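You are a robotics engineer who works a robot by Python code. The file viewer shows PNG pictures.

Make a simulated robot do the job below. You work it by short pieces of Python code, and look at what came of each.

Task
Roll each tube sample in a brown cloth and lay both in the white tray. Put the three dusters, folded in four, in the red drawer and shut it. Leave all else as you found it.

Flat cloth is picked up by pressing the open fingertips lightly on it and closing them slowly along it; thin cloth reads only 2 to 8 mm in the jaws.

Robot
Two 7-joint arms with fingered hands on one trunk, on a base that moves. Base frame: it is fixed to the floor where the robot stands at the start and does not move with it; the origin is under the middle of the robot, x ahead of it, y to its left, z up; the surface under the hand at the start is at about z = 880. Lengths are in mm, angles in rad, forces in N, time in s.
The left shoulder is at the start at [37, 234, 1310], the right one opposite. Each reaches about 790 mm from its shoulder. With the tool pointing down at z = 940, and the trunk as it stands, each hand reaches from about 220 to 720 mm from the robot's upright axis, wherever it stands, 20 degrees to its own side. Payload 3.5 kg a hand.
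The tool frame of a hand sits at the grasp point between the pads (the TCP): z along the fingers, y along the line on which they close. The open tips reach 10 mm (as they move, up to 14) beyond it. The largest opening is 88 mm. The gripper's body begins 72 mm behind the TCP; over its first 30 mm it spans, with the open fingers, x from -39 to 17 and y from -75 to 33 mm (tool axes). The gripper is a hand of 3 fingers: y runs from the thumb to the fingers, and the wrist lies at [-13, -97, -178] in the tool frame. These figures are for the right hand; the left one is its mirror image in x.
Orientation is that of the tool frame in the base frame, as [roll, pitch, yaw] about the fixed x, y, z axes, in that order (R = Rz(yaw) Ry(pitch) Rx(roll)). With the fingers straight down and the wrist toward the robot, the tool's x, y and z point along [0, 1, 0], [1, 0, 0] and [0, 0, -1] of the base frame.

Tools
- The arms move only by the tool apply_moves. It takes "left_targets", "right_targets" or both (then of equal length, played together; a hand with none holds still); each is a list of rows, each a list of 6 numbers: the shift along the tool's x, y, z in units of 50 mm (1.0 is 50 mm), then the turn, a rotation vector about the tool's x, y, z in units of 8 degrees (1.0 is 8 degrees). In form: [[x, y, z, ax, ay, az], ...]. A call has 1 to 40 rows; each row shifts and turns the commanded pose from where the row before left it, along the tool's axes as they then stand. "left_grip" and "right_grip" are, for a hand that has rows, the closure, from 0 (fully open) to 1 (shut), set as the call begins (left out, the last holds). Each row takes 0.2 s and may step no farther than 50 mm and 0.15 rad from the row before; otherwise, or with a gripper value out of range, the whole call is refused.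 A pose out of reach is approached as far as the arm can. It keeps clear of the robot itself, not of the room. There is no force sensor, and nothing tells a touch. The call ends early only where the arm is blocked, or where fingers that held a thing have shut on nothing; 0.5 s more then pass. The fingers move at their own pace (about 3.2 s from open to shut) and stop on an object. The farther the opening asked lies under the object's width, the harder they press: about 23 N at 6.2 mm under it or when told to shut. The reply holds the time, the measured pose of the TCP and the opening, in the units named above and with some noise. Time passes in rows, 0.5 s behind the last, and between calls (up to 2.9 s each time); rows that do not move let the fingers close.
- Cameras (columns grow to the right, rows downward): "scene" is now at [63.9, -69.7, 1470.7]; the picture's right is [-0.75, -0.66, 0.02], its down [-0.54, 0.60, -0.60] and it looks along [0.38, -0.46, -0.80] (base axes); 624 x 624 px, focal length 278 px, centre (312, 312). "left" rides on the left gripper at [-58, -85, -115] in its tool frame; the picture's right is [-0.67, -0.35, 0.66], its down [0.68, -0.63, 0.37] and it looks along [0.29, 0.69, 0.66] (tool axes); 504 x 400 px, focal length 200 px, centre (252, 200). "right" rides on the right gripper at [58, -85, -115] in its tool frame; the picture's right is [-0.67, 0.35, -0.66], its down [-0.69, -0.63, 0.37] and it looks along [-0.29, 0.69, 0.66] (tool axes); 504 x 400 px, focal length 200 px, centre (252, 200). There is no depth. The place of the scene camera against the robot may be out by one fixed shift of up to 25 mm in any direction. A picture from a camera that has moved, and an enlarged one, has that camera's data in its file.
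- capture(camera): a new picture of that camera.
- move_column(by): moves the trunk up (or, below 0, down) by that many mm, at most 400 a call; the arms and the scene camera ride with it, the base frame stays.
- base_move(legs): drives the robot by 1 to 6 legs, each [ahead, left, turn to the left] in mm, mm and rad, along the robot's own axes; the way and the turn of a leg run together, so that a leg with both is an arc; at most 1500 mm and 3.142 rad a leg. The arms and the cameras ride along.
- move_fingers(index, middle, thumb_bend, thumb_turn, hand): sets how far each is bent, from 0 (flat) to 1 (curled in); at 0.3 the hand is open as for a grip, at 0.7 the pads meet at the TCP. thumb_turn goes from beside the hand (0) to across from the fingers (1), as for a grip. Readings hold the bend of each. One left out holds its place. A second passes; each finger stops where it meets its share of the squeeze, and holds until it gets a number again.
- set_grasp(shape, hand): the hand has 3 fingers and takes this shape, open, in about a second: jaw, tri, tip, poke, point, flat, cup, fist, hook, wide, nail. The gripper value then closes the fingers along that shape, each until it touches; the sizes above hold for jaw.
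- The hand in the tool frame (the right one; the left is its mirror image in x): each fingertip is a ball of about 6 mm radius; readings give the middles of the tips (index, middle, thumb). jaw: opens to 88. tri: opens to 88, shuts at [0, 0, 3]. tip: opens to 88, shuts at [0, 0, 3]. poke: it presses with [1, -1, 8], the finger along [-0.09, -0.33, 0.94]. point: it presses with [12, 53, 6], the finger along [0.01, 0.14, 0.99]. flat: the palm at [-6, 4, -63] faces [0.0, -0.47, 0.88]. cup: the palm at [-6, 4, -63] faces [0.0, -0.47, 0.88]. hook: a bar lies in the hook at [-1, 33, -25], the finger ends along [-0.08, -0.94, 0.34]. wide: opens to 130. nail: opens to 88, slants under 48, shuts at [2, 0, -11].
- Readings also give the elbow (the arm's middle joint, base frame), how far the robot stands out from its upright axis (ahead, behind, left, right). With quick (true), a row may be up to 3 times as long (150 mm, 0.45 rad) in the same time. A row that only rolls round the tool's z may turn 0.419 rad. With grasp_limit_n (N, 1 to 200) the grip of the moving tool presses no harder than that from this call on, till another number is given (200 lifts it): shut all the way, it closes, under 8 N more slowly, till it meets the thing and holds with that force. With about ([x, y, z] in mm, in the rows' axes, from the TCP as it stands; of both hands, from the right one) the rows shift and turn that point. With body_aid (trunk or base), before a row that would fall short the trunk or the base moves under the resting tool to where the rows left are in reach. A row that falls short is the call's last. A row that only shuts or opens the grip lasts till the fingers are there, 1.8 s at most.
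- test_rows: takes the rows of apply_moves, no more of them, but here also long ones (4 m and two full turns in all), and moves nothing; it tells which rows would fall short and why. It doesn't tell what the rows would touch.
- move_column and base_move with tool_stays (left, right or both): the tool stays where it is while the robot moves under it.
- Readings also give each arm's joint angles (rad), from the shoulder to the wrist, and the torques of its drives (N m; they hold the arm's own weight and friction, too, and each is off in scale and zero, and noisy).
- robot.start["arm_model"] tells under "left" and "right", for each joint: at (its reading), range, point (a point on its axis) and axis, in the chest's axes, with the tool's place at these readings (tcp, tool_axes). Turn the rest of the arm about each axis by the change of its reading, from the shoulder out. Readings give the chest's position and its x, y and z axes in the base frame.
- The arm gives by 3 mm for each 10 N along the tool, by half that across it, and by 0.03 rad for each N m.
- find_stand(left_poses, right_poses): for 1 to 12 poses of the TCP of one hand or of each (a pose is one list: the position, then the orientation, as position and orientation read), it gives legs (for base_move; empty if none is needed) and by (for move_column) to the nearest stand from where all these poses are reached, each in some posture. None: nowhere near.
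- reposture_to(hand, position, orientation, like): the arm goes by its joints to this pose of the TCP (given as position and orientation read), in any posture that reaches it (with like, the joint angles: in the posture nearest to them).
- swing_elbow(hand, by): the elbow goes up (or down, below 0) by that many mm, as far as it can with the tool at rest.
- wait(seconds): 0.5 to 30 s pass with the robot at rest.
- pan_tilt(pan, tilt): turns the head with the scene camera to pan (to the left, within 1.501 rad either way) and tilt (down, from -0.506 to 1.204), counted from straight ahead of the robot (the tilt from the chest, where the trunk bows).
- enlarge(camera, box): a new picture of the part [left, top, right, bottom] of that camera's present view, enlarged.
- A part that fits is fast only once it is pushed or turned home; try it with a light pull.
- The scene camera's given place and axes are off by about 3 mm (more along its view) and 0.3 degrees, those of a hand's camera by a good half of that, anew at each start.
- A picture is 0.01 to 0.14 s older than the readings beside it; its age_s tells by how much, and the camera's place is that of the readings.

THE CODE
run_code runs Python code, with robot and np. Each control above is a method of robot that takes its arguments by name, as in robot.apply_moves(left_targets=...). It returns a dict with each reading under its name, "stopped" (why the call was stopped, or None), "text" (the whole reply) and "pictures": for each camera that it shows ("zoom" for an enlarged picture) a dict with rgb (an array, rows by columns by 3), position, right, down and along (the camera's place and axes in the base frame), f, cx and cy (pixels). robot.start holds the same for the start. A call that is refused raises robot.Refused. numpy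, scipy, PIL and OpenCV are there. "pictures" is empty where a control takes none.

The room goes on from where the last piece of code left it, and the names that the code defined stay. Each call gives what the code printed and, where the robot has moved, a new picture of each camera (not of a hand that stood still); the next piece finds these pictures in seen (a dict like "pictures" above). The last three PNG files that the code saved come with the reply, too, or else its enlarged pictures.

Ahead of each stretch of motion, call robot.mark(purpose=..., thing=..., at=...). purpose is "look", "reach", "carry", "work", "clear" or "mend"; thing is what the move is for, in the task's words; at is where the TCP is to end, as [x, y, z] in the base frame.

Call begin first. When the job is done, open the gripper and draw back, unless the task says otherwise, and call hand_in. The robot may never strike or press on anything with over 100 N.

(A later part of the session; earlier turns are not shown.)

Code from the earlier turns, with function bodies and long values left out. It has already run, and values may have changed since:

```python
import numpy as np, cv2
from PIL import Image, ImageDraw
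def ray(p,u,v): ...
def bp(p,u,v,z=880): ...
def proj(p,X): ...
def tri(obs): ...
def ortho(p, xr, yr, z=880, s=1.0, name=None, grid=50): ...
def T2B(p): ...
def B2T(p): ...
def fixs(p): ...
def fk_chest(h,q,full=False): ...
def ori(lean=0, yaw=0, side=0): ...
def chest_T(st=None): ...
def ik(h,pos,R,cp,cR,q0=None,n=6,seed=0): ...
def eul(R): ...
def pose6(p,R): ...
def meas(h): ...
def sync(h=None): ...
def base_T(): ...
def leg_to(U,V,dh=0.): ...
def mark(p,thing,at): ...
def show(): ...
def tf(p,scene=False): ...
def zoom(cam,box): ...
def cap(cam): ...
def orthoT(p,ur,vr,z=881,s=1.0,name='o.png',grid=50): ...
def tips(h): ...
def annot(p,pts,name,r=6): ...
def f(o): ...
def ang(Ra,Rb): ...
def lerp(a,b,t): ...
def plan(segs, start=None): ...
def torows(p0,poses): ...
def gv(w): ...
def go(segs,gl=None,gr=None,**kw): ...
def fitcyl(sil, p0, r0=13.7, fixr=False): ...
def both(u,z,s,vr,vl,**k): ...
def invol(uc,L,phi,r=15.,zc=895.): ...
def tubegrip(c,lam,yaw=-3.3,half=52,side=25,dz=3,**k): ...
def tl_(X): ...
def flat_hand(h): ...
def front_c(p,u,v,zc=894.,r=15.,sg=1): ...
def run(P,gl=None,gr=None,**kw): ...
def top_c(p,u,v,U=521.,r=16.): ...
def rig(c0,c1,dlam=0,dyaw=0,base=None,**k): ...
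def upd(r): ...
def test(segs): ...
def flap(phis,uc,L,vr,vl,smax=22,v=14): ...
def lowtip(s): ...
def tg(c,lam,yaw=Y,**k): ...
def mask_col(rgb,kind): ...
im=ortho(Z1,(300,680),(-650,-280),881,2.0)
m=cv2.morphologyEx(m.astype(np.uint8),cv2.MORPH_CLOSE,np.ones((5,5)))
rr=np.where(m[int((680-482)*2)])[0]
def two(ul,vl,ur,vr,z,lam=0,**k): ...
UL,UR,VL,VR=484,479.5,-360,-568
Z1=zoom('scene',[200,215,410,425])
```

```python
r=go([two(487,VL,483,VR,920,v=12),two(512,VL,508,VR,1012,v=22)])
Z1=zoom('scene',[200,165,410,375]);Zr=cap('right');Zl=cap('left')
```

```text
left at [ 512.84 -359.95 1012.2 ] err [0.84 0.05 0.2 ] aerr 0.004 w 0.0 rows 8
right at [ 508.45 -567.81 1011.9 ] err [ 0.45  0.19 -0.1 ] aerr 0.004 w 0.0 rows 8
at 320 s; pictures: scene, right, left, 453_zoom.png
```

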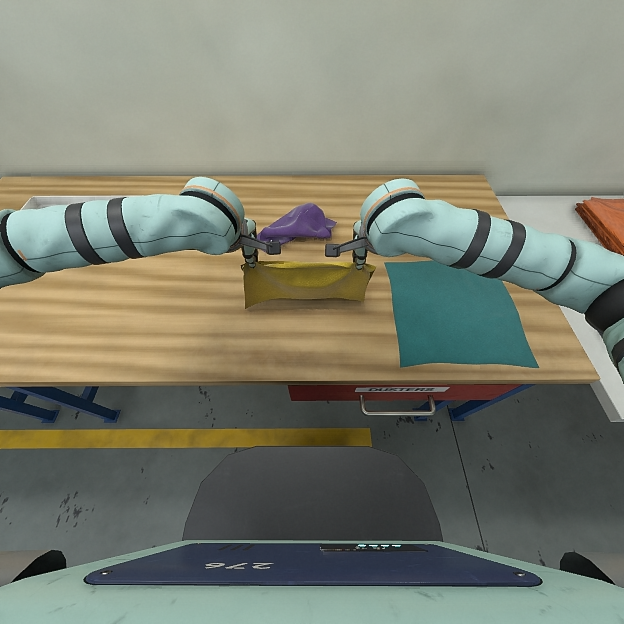

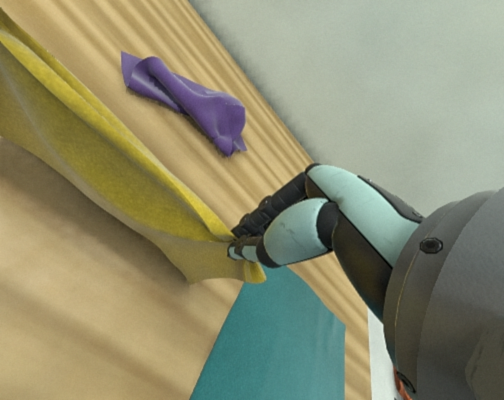

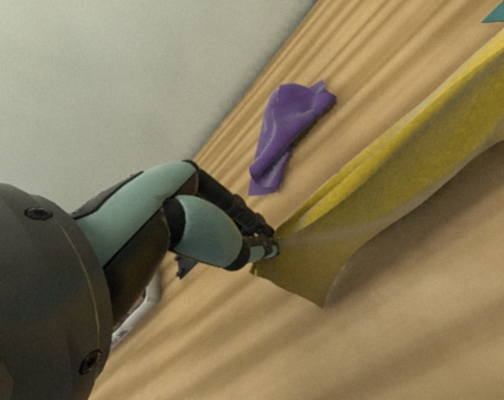

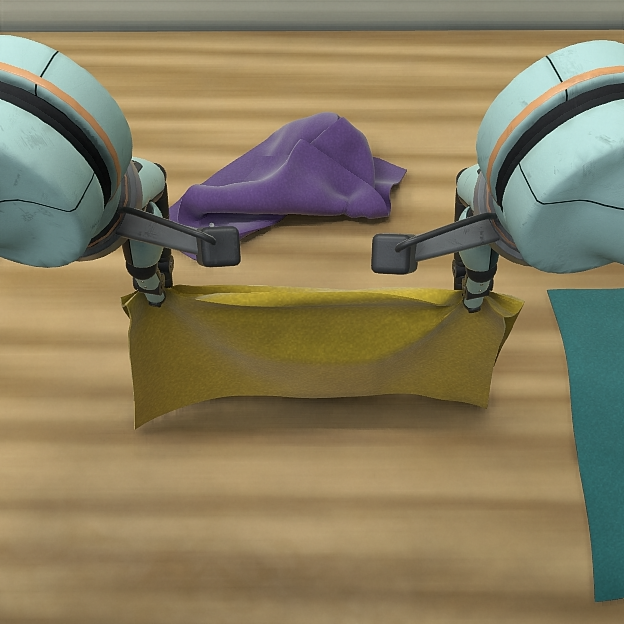

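```python
r=go([two(485,VL+1,482,VR-1,992,5,v=18),two(420,VL+1,417,VR-1,930,25,v=20),two(385,VL+1,382,VR-1,905,35,v=14)])
Z0=zoom('scene',[200,215,410,425])
mark('clear','yellow duster',(350,-360,940))
r=go([two(385,VL+1,382,VR-1,905,35,n=5)],gl=gv(32),gr=gv(32))
r=go([two(355,VL+1,352,VR-1,912,35,v=10),two(345,VL+20,342,VR-20,945,30,v=20),dict(L=((400,-250,985),ori(5,-25)),R=((400,-680,985),ori(5,25)))])
Z1=zoom('scene',[200,215,410,425]);orthoT(Z1,(300,680),(-650,-280),881,2.0,'o.png',20);Image.fromarray(Z0['rgb']).save('a1.png')
```

```text
left at [ 385.93 -359.2   904.1 ] err [ 0.93 -0.2  -0.9 ] aerr 0.003 w 0.0 rows 11
right at [ 382.57 -568.92  904.2 ] err [ 0.57  0.08 -0.8 ] aerr 0.004 w 0.0 rows 11
left at [ 385.92 -358.89  904.3 ] err [ 0.92  0.11 -0.7 ] aerr 0.003 w 31.6 rows 5
right at [ 382.64 -569.1   904.4 ] err [ 0.64 -0.1  -0.6 ] aerr 0.003 w 32.5 rows 5
NOTE ["left hand out of reach, approached as far as the arm can: row 8 (row 8: the arm would meet the robot's body; short by 11.0 mm and 0.07 rad)"]
left at [ 362.15 -313.14  955.6 ] err [-37.85 -63.14 -29.4 ] aerr 0.429 w 31.6 rows 11
right at [ 365.43 -624.4   960.4 ] err [-34.57  55.6  -24.6 ] aerr 0.366 w 32.5 rows 11
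SHORT -> sync
at 330 s; pictures: scene, right, left, o.png, a1.png
```

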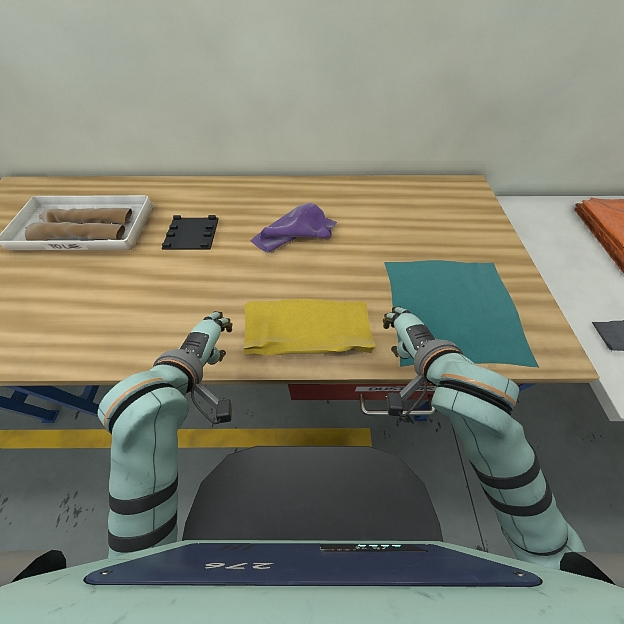

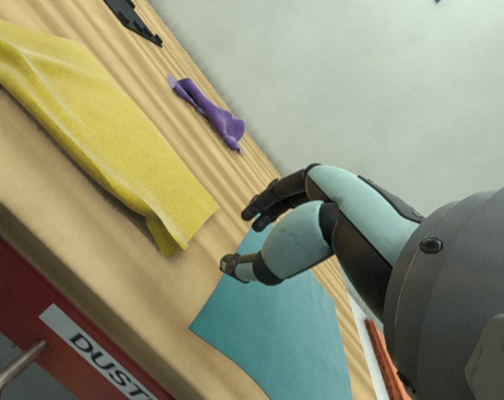

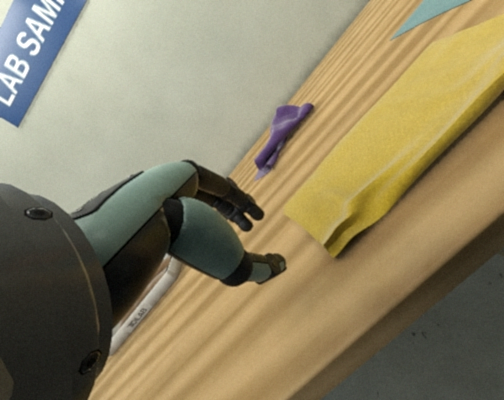

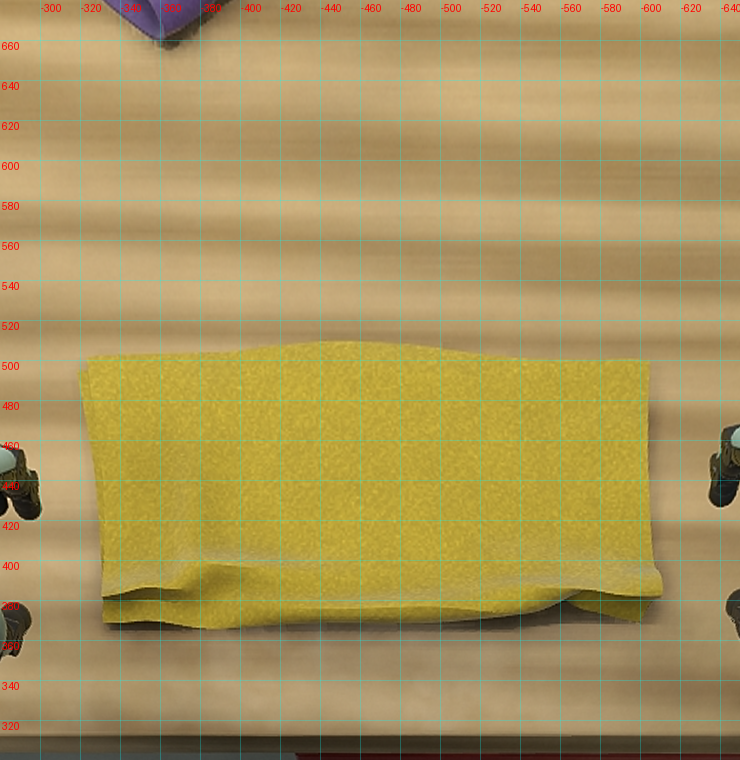

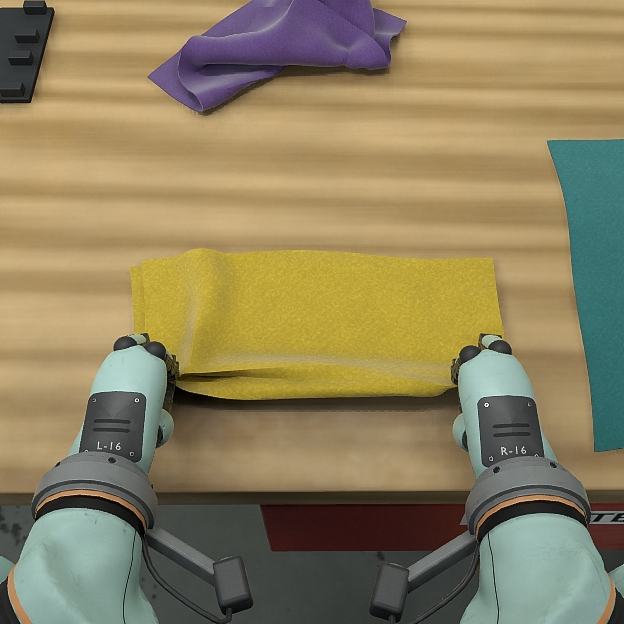

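```python
Z1=zoom('scene',[235,290,385,380])
mark('reach','teal duster',(484,-700,889))
r=go([dict(L=((450,-320,965),ori(5,-10)),R=((450,-660,965),ori(5,10)))],gl=gv(42),gr=gv(42));sync()
r=upd(robot.base_move(legs=[leg_to(5,-745)]));sync();show()
Sc=cap('scene')
Z2=zoom('scene',[230,215,450,435]);orthoT(Z2,(300,680),(-1000,-600),881,2.0,'o.png',20);Image.fromarray(Z1['rgb']).save('a1.png')
```

```text
left at [ 451.79 -320.22  964.8 ] err [ 1.79 -0.22 -0.2 ] aerr 0.006 w 40.9 rows 3
right at [ 451.58 -660.39  964.  ] err [ 1.58 -0.39 -1.  ] aerr 0.006 w 40.6 rows 3
base [   3.37 -746.72    0.  ] chest [ -10.86 -746.98 1241.1 ] bow 3.1 t 334.0 out [490.0, 260.0, 300.0, 360.0]
left [ 437.86 -587.52  965.1 ] z [ 0.09 -0.01 -1.  ] y [ 0.98 -0.16  0.09] w 40.9 q [ 0.24 -0.03 -0.09  2.2   0.65 -2.    0.66] elb [ 111.11 -521.48  949.  ]
right [ 439.86 -928.14  964.2 ] z [ 0.09  0.01 -1.  ] y [0.98 0.17 0.09] w 40.6 q [ 0.25  0.24 -0.15  2.21  0.83 -1.97  0.84] elb [  121.12 -1047.08   958.  ]
at 334 s; pictures: scene, right, left, o.png, a1.png
```

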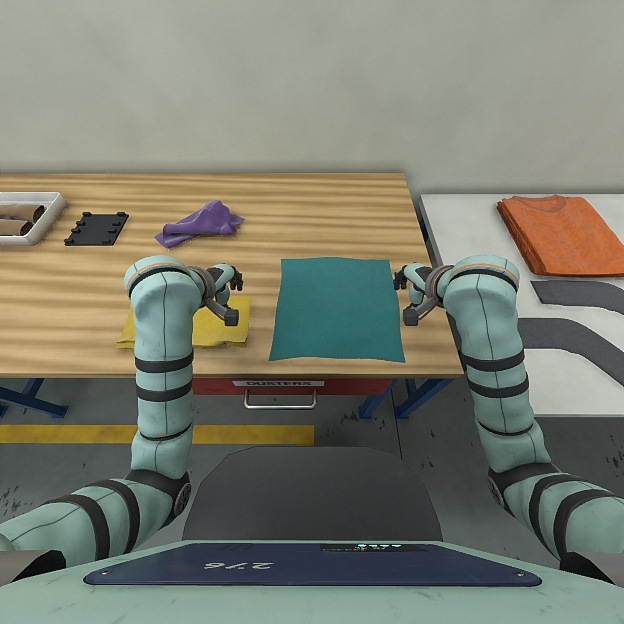

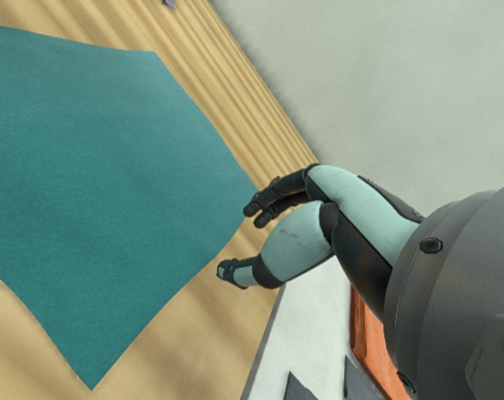

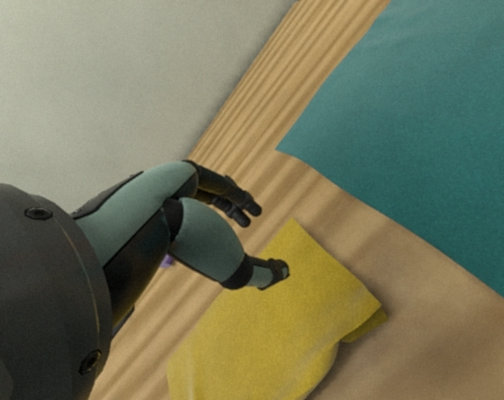

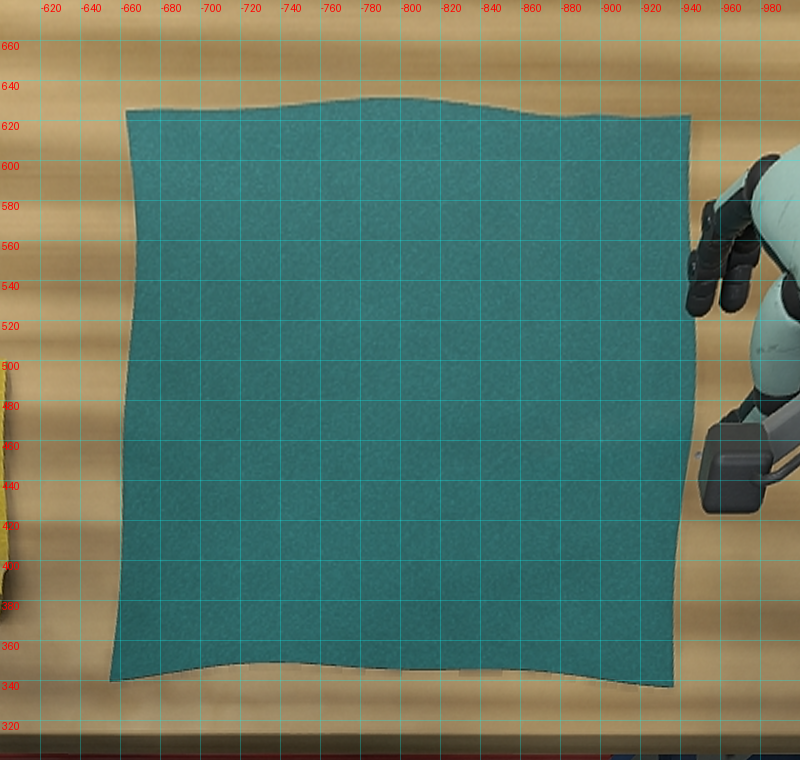

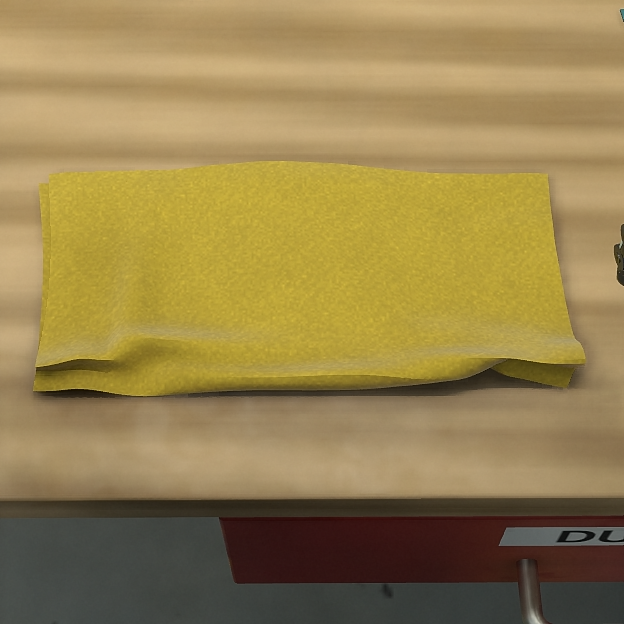

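```python
show()
p=cap('scene')
from PIL import Image
Image.fromarray(p['rgb']).resize((1248,1248),Image.LANCZOS).save('s.png')
orthoT(p,(200,950),(-1100,-200),881,1.3,'o.png',50)
```

```text
base [   3.37 -746.72    0.  ] chest [ -10.86 -746.98 1241.1 ] bow 3.1 t 334.0 out [490.0, 260.0, 300.0, 360.0]
left [ 437.86 -587.52  965.1 ] z [ 0.09 -0.01 -1.  ] y [ 0.98 -0.16  0.09] w 40.9 q [ 0.24 -0.03 -0.09  2.2   0.65 -2.    0.66] elb [ 111.11 -521.48  949.  ]
right [ 439.86 -928.14  964.2 ] z [ 0.09  0.01 -1.  ] y [0.98 0.17 0.09] w 40.6 q [ 0.25  0.24 -0.15  2.21  0.83 -1.97  0.84] elb [  121.12 -1047.08   958.  ]
at 334 s; pictures: s.png, o.png
```

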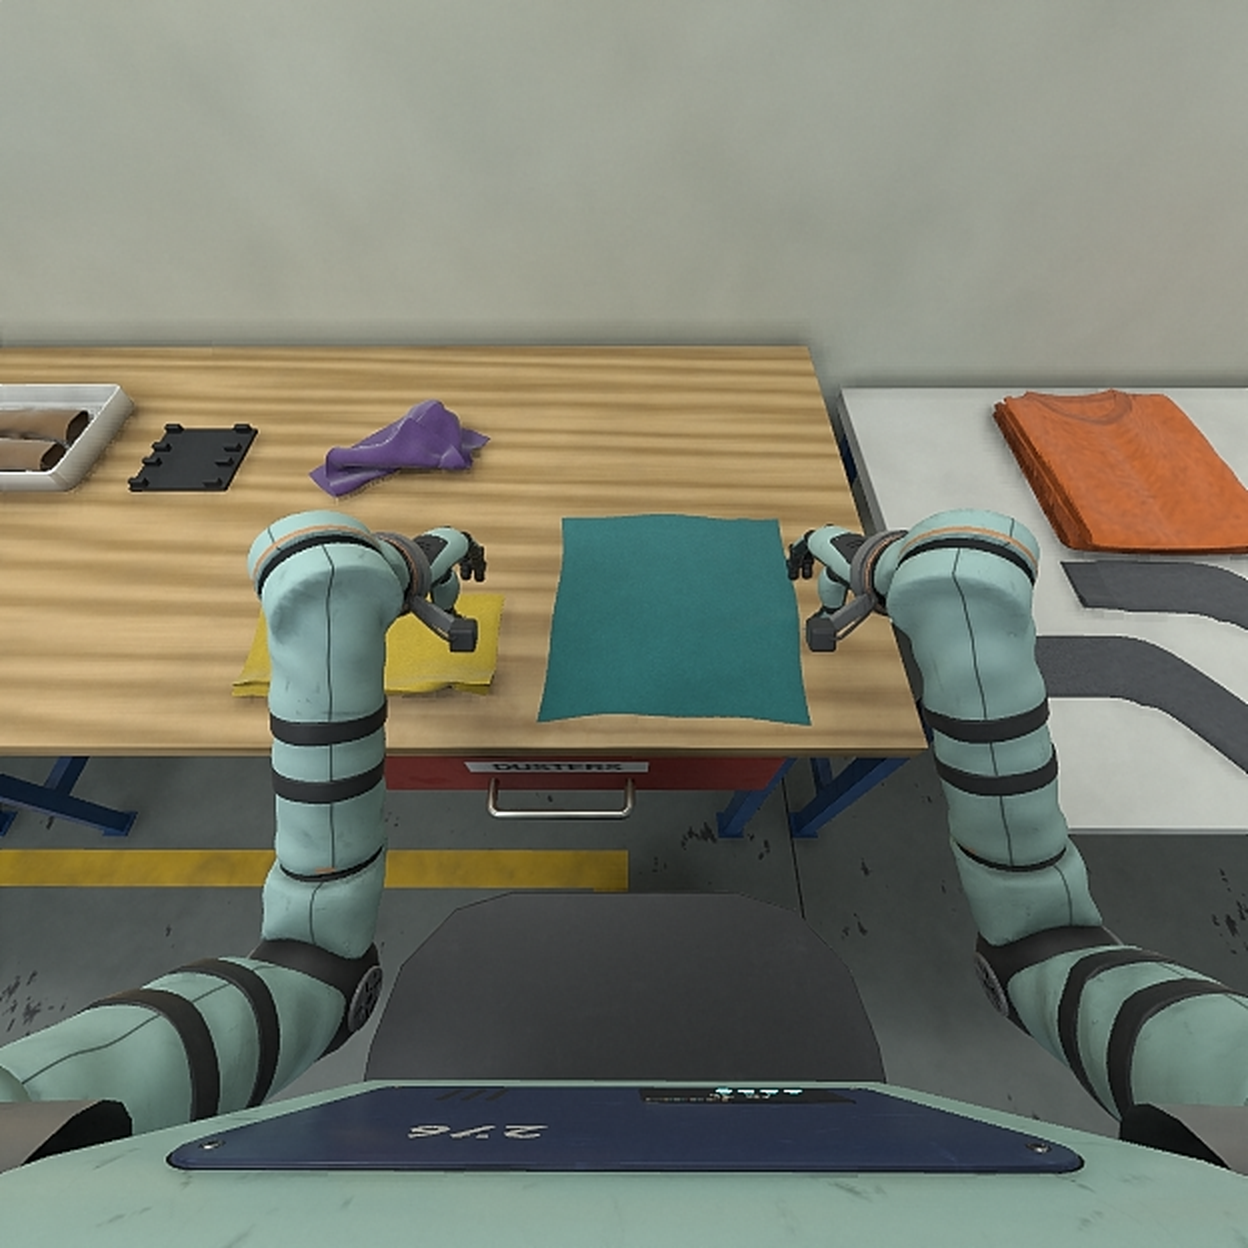

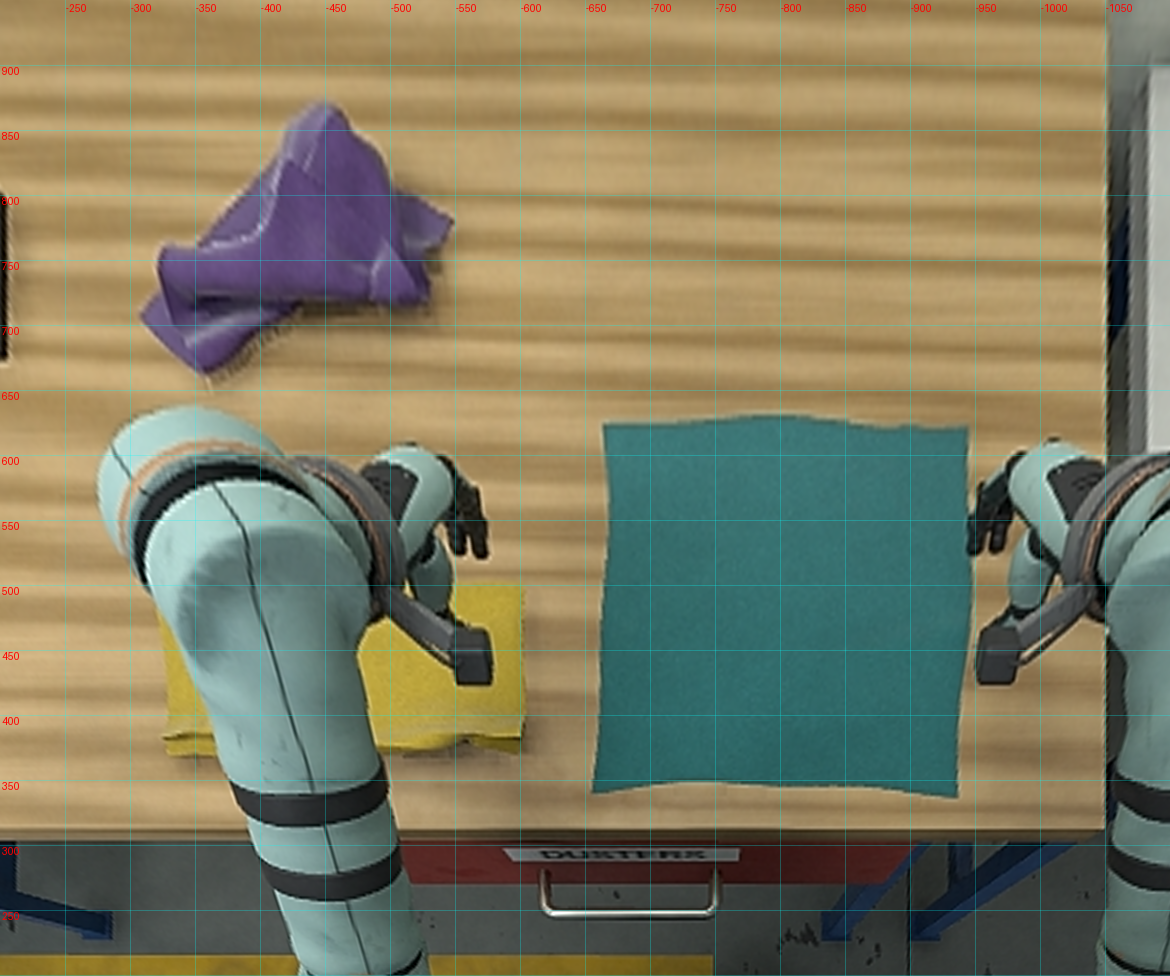

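```python
segs=[two(485,-701,481,-909,915,0), two(485,-701,481,-909,888.3,0), two(513,-701,509,-909,1012,0), two(485,-701,481,-909,992,5), two(420,-701,418,-909,930,25), two(385,-701,384,-909,905,35)]
test(segs)
```

```text
['every row is in reach']
at 334 s; pictures: scene
```

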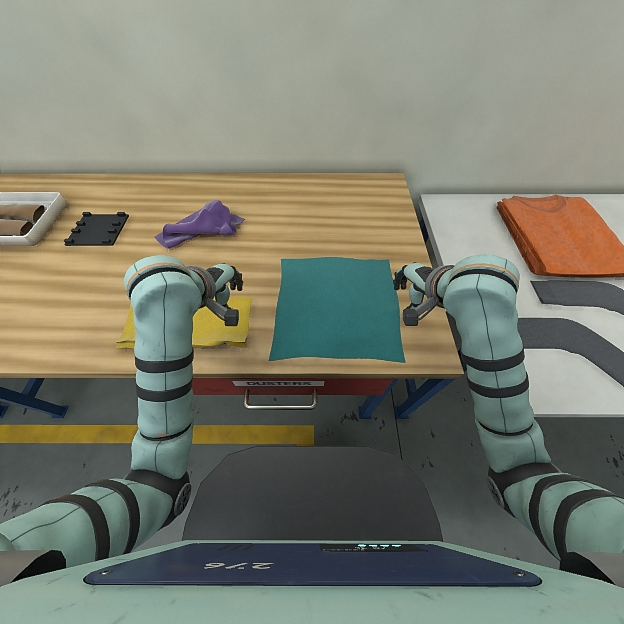

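```python
mark('reach','teal duster',(483,-805,889))
go([two(485,-701,481,-909,912,0,v=35), two(485,-701,481,-909,895,0,v=9), two(485,-701,481,-909,888.3,0,v=3.5)])
show(); print(tips('left'),tips('right'))
```

```text
left at [ 484.64 -700.47  891.5 ] err [-0.36  0.53  3.2 ] aerr 0.01 w 41.2 rows 8
right at [ 480.52 -907.91  890.2 ] err [-0.48  1.09  1.9 ] aerr 0.007 w 40.9 rows 8
base [   3.34 -746.62    0.  ] chest [ -11.93 -745.57 1240.8 ] bow 3.0 t 335.9 out [540.0, 260.0, 330.0, 360.0]
left [ 484.64 -700.47  891.5 ] z [ 0.01 -0.01 -1.  ] y [ 1.   -0.    0.01] w 41.2 q [ 0.56  0.2  -0.65  1.71  0.57 -1.81  1.39] elb [ 202.49 -480.42  990.  ]
right [ 480.52 -907.91  890.2 ] z [ 0.01 -0.   -1.  ] y [1.   0.   0.01] w 40.9 q [ 0.33  0.24 -0.3   1.88  0.59 -1.76  0.98] elb [  142.98 -1039.86   964.  ]
[[ 511.46 -705.25  887.85]
 [ 510.99 -691.65  888.28]
 [ 457.56 -700.52  889.57]] [[ 508.03 -902.35  887.14]
 [ 507.46 -916.75  887.58]
 [ 454.13 -907.98  888.35]]
at 336 s; pictures: scene, right, left
```

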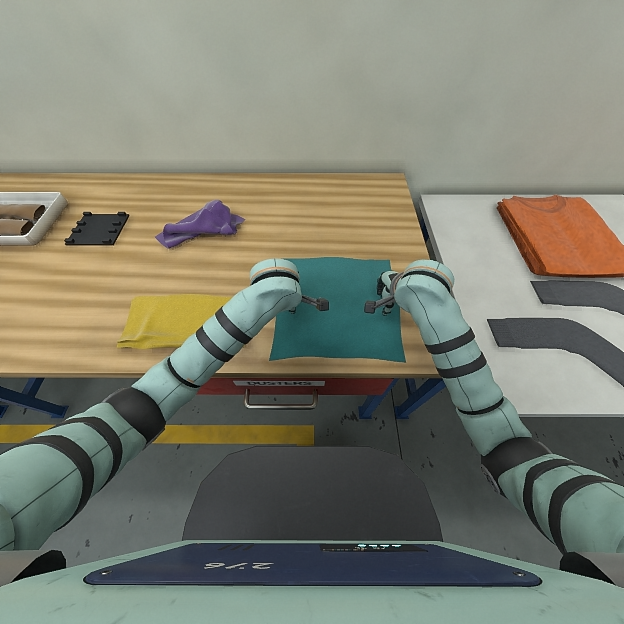

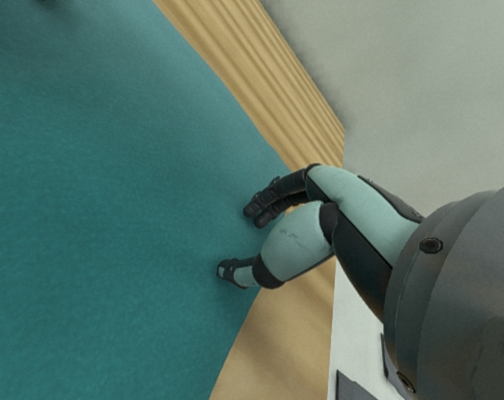

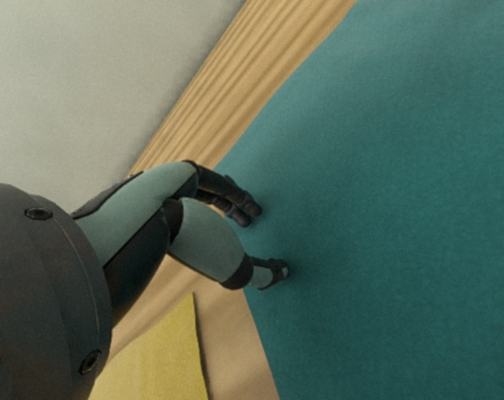

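```python
mark('work','teal duster',(483,-805,890))
go([two(485,-701,481,-909,888.3,1.0,n=1), two(485,-701,481,-909,888.6,0.6,n=7), two(485,-701,481,-909,889.8,0,n=4)],gl=1.0,gr=1.0,grasp_limit_n=200)
show()
pl=zoom('left',[190,150,340,330]);pr=zoom('right',[165,150,315,330])
Image.fromarray(np.hstack([pl['rgb'],pr['rgb']])).save('z.png')
```

```text
left at [ 484.69 -700.03  891.7 ] err [-0.31  0.97  1.9 ] aerr 0.005 w 0.0 rows 12
right at [ 481.15 -907.03  891.8 ] err [0.15 1.97 2.  ] aerr 0.008 w 0.0 rows 12
base [   3.43 -746.59    0.  ] chest [ -11.63 -745.24 1241.  ] bow 3.0 t 338.8 out [520.0, 260.0, 340.0, 360.0]
left [ 484.69 -700.03  891.7 ] z [-0. -0. -1.] y [ 1. -0. -0.] w 0.0 q [ 0.58  0.21 -0.67  1.71  0.61 -1.82  1.41] elb [ 207.39 -476.42  994.  ]
right [ 481.15 -907.03  891.8 ] z [ 0.01  0.   -1.  ] y [1.   0.   0.01] w 0.0 q [ 0.33  0.24 -0.3   1.88  0.59 -1.75  0.98] elb [  143.91 -1039.51   964.  ]
at 339 s; pictures: scene, right, left, z.png
```

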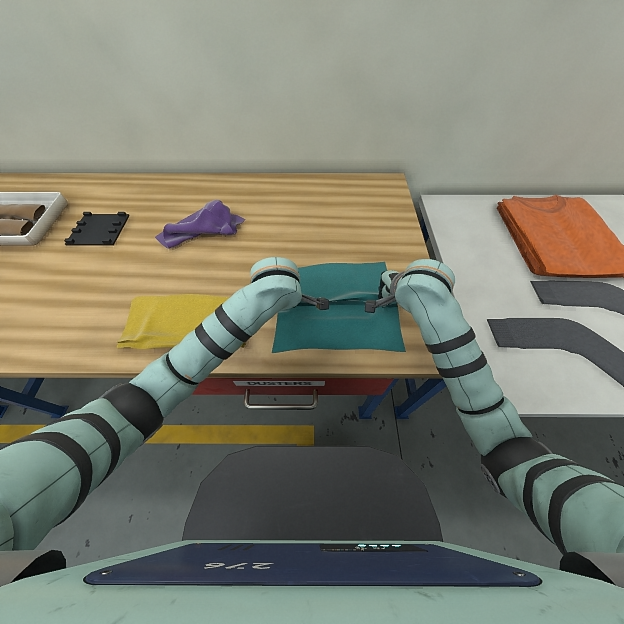

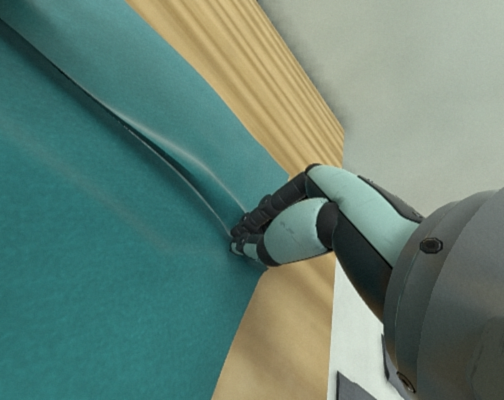

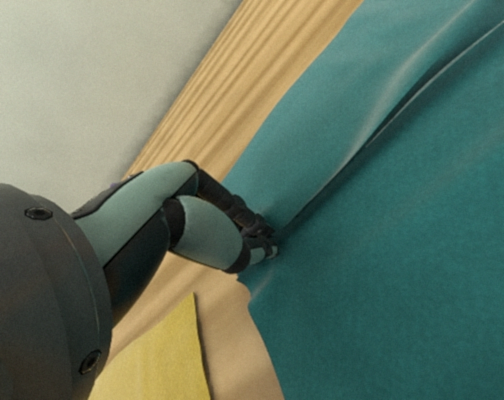

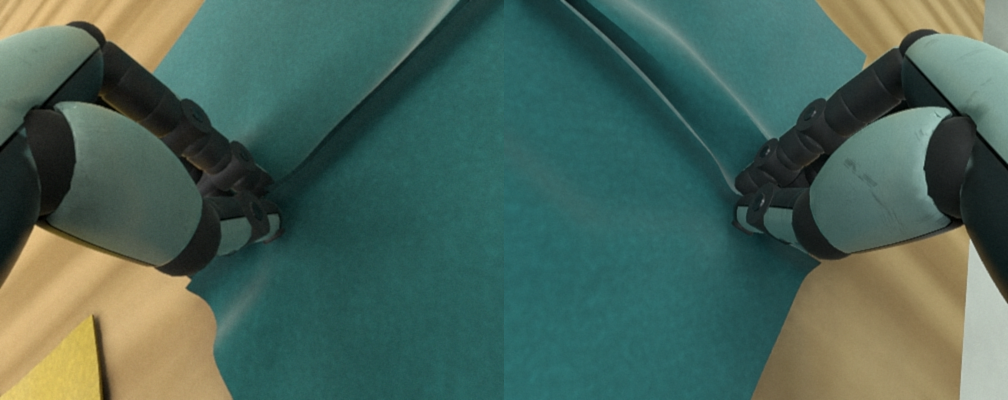

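```python
p=tf(seen['scene'],True)
orthoT(p,(300,700),(-1000,-620),881,2,'o0.png',50)
mark('work','teal duster',(511,-805,1012))
go([two(485,-701,481,-909,915,0,v=9), two(513,-701,509,-909,1012,0,v=17)])
show()
z=zoom('scene',[250,200,430,380]);Image.fromarray(z['rgb']).save('z.png')
```

```text
left at [ 512.37 -699.69 1011.9 ] err [-0.63  1.31 -0.1 ] aerr 0.004 w 0.0 rows 9
right at [ 508.47 -908.01 1012.6 ] err [-0.53  0.99  0.6 ] aerr 0.008 w 0.0 rows 9
base [   3.34 -746.62    0.  ] chest [  -9.24 -745.61 1240.7 ] bow 3.2 t 341.9 out [550.0, 260.0, 320.0, 340.0]
left [ 512.37 -699.69 1011.9 ] z [-0.  0. -1.] y [ 1. -0. -0.] w 0.0 q [ 0.81  0.21 -0.53  1.77  0.96 -2.23  1.56] elb [ 265.26 -490.84 1042.  ]
right [ 508.47 -908.01 1012.6 ] z [ 0.01  0.   -1.  ] y [1.   0.   0.01] w 0.0 q [ 0.6   0.23 -0.18  1.95  0.94 -2.25  1.2 ] elb [  219.36 -1026.94  1003.  ]
at 342 s; pictures: scene, right, left, o0.png, z.png
```

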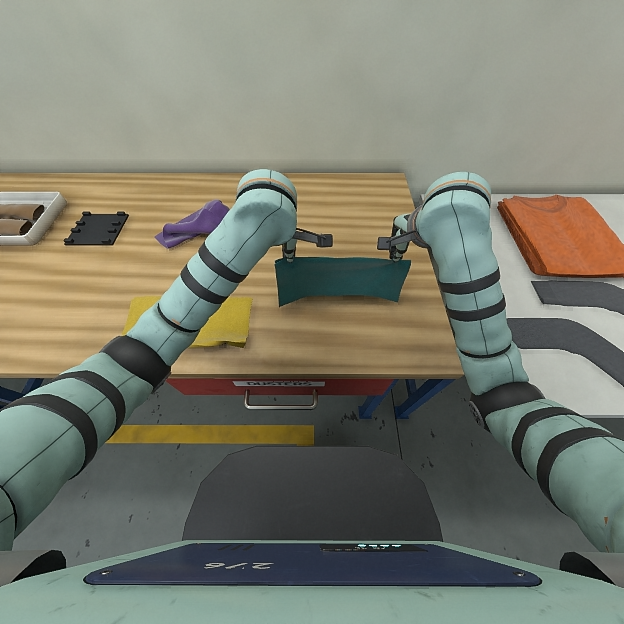

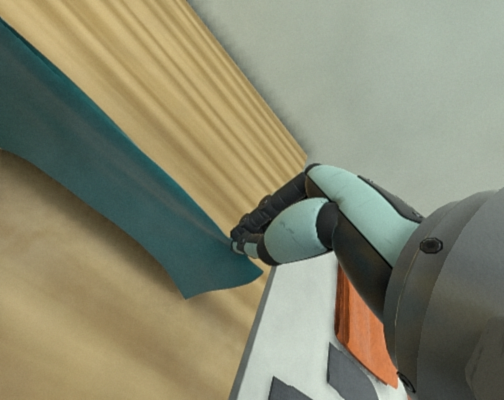

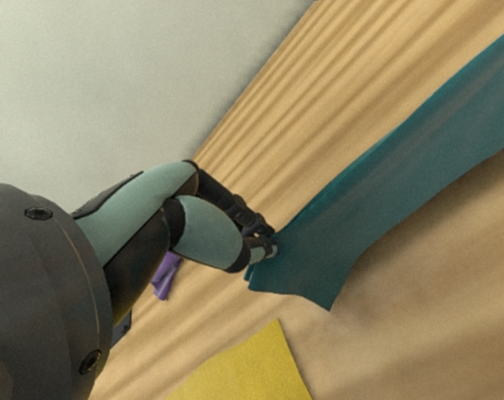

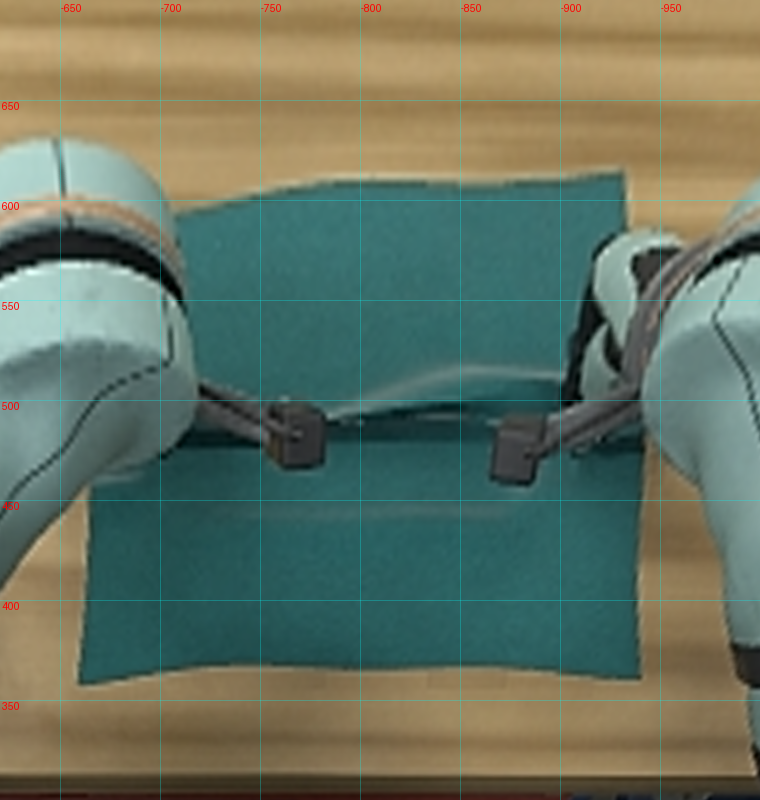

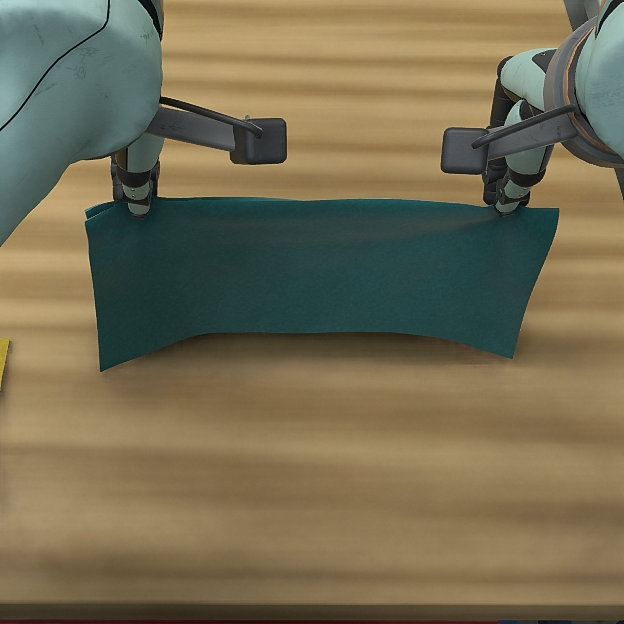

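```python
L=tf(seen['left'],False);R_=tf(seen['right'],False)
print(tri([(z,100,371),(L,331,310)]))
print(tri([(z,513,358),(R_,184,298)]))
print('mid edge on table?',bp(z,310,333,881), bp(z,310,333,890))
pl=zoom('left',[220,100,504,330]);pr=zoom('right',[0,100,284,330])
Image.fromarray(np.vstack([pl['rgb'],pr['rgb']])).save('z.png')
```

```text
(array([ 474.3 , -667.43,  879.05]), array([1.6, 1.6]))
(array([ 488.98, -944.77,  874.52]), array([1.28, 1.28]))
mid edge on table? [ 505.39 -808.09  881.  ] [ 498.91 -807.01  890.  ]
at 343 s; pictures: z.png
```

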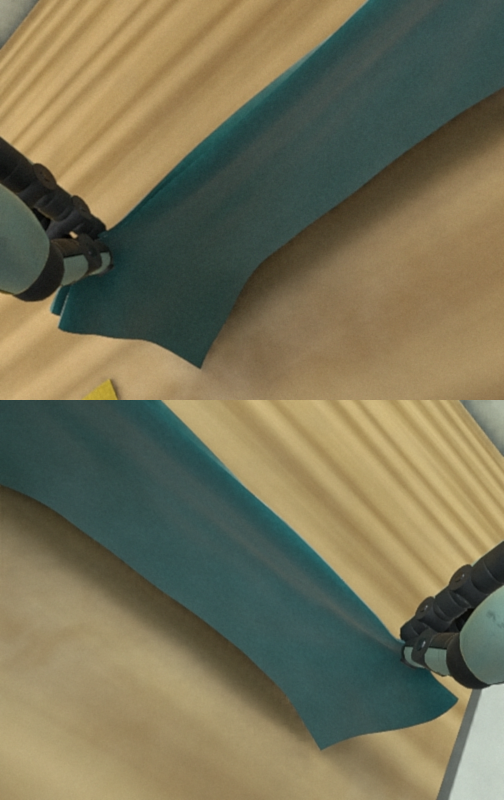

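```python
mark('work','teal duster',(543,-805,1030))
go([two(545,-701,541,-909,1030,0,v=14)])
z=zoom('scene',[250,190,430,370]);Image.fromarray(z['rgb']).save('z.png')
```

```text
left at [ 544.66 -699.96 1030.4 ] err [-0.34  1.04  0.4 ] aerr 0.006 w 0.0 rows 3
right at [ 540.28 -907.28 1030.8 ] err [-0.72  1.72  0.8 ] aerr 0.005 w 0.0 rows 3
at 344 s; pictures: scene, right, left, z.png
```

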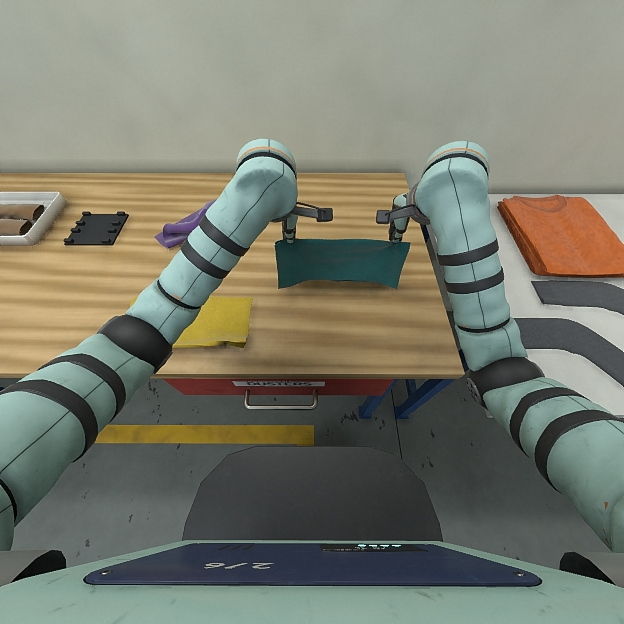

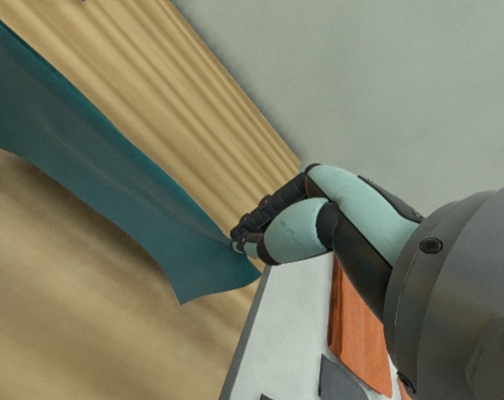

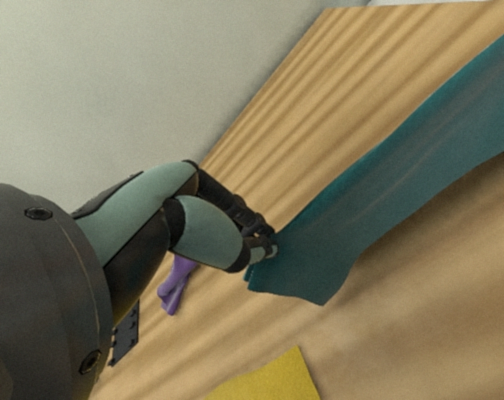

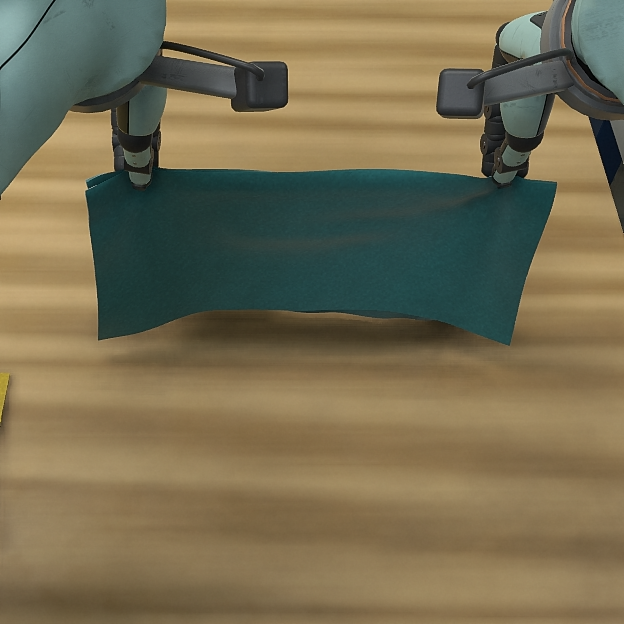

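```python
mark('work','teal duster',(385,-805,905))
go([two(528,-701,525,-909,1010,0,v=14), two(488,-701,486,-909,994,5,v=16), two(462,-701,461,-909,972,12,v=16)])
z=zoom('scene',[250,210,430,390]);Image.fromarray(z['rgb']).save('z.png')
```

```text
left at [ 460.98 -699.28  972.8 ] err [-1.02  1.72  0.8 ] aerr 0.003 w 0.0 rows 8
right at [ 460.42 -907.62  973.3 ] err [-0.58  1.38  1.3 ] aerr 0.002 w 0.0 rows 8
at 346 s; pictures: scene, right, left, z.png
```

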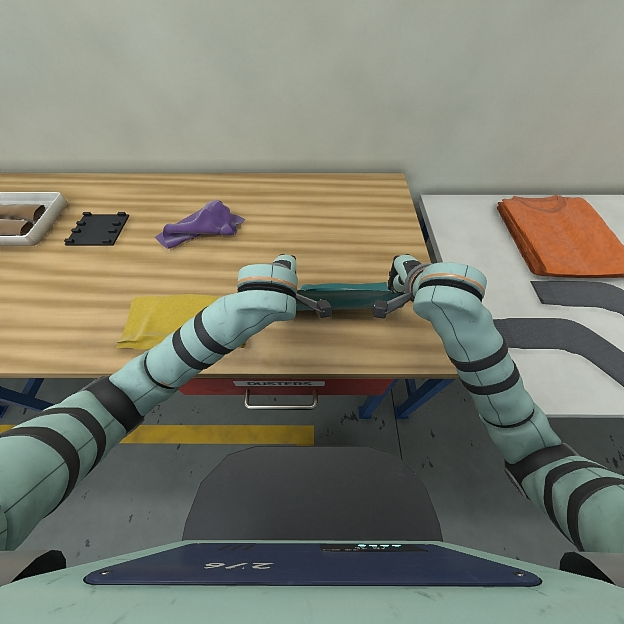

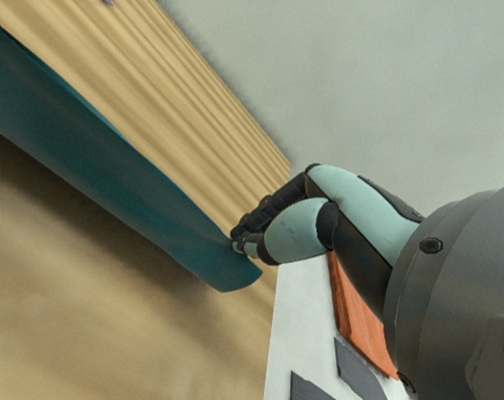

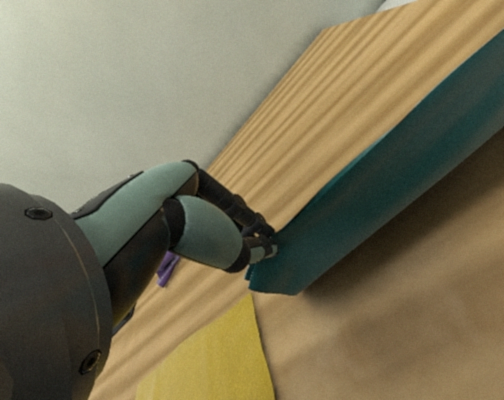

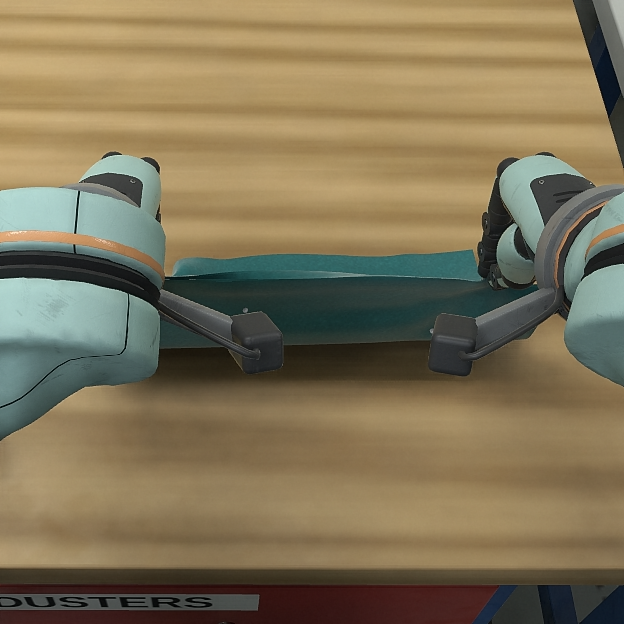

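```python
segs=[two(426,-701,425,-909,932,25,v=16), two(396,-701,395,-909,905,35,v=12)]
test(segs+[two(368,-701,367,-909,914,35),two(372,-701,371,-909,950,25)])
go(segs)
show()
z=zoom('scene',[250,220,430,400]);Image.fromarray(z['rgb']).save('z.png')
```

```text
['every row is in reach']
left at [ 395.41 -700.09  905.5 ] err [-0.59  0.91  0.5 ] aerr 0.003 w 0.0 rows 8
right at [ 394.12 -907.95  905.9 ] err [-0.88  1.05  0.9 ] aerr 0.002 w 0.0 rows 8
base [   3.34 -746.62    0.  ] chest [ -11.74 -745.49 1241.  ] bow 3.0 t 348.1 out [410.0, 260.0, 400.0, 450.0]
left [ 395.41 -700.09  905.5 ] z [ 0.57 -0.   -0.82] y [0.82 0.   0.57] w 0.0 q [ 0.44  0.46 -1.23  2.06 -0.18 -1.78  1.96] elb [ 158.91 -404.97  984.  ]
right [ 394.12 -907.95  905.9 ] z [ 0.57 -0.   -0.82] y [ 0.82 -0.    0.57] w 0.0 q [-0.08  0.53 -0.67  2.22 -0.39 -1.12  1.38] elb [    9.62 -1122.51   971.  ]
at 348 s; pictures: scene, right, left, z.png
```

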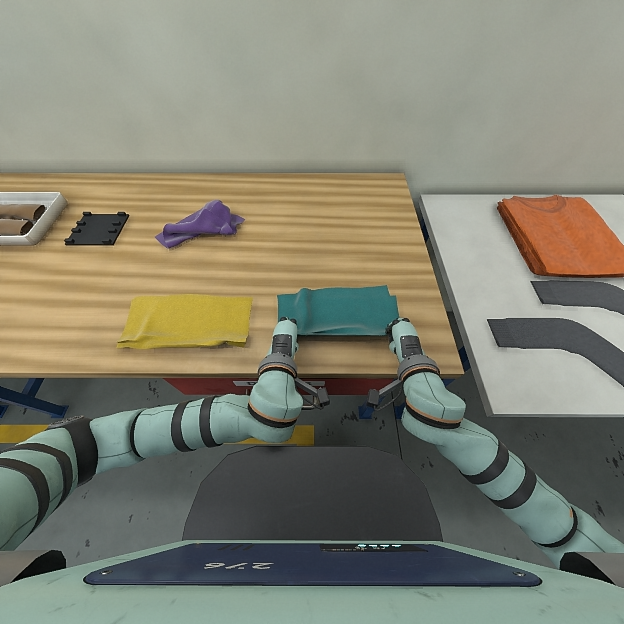

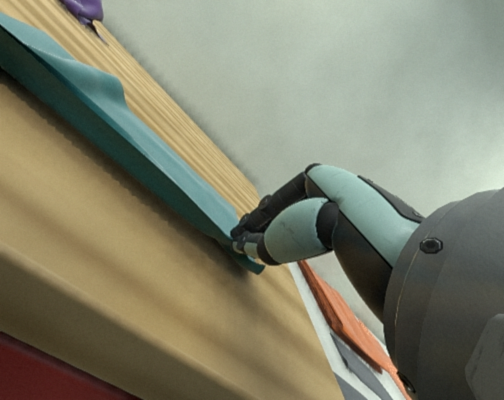

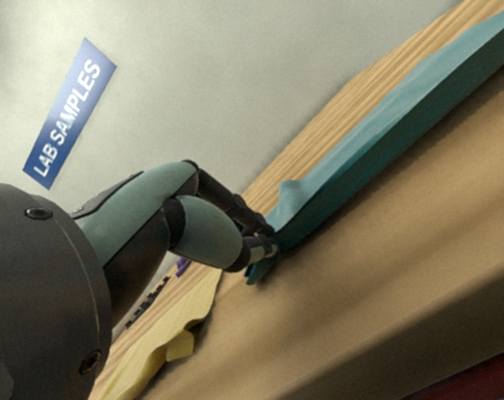

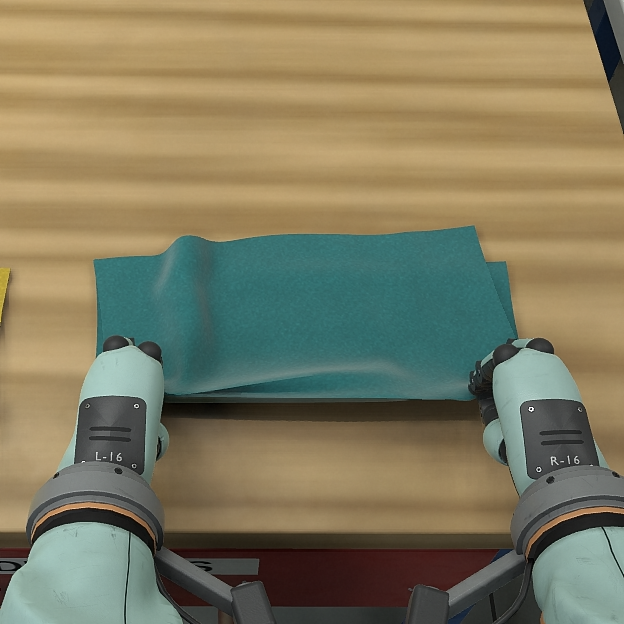

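```python
for n,(u,v) in dict(topFR=(474,226),botFR=(507,262),topFL=(94,260),wave=(187,236),mid=(330,234)).items(): print(n,bp(z,u,v,882))
orthoT(z,(330,600),(-990,-620),882,2.6,'o.png',25)
```

```text
topFR [ 536.75 -925.12  882.  ]
botFR [ 505.54 -943.27  882.  ]
topFL [ 506.92 -659.91  882.  ]
wave [ 527.69 -723.44  882.  ]
mid [ 529.56 -823.41  882.  ]
at 348 s; pictures: o.png
```

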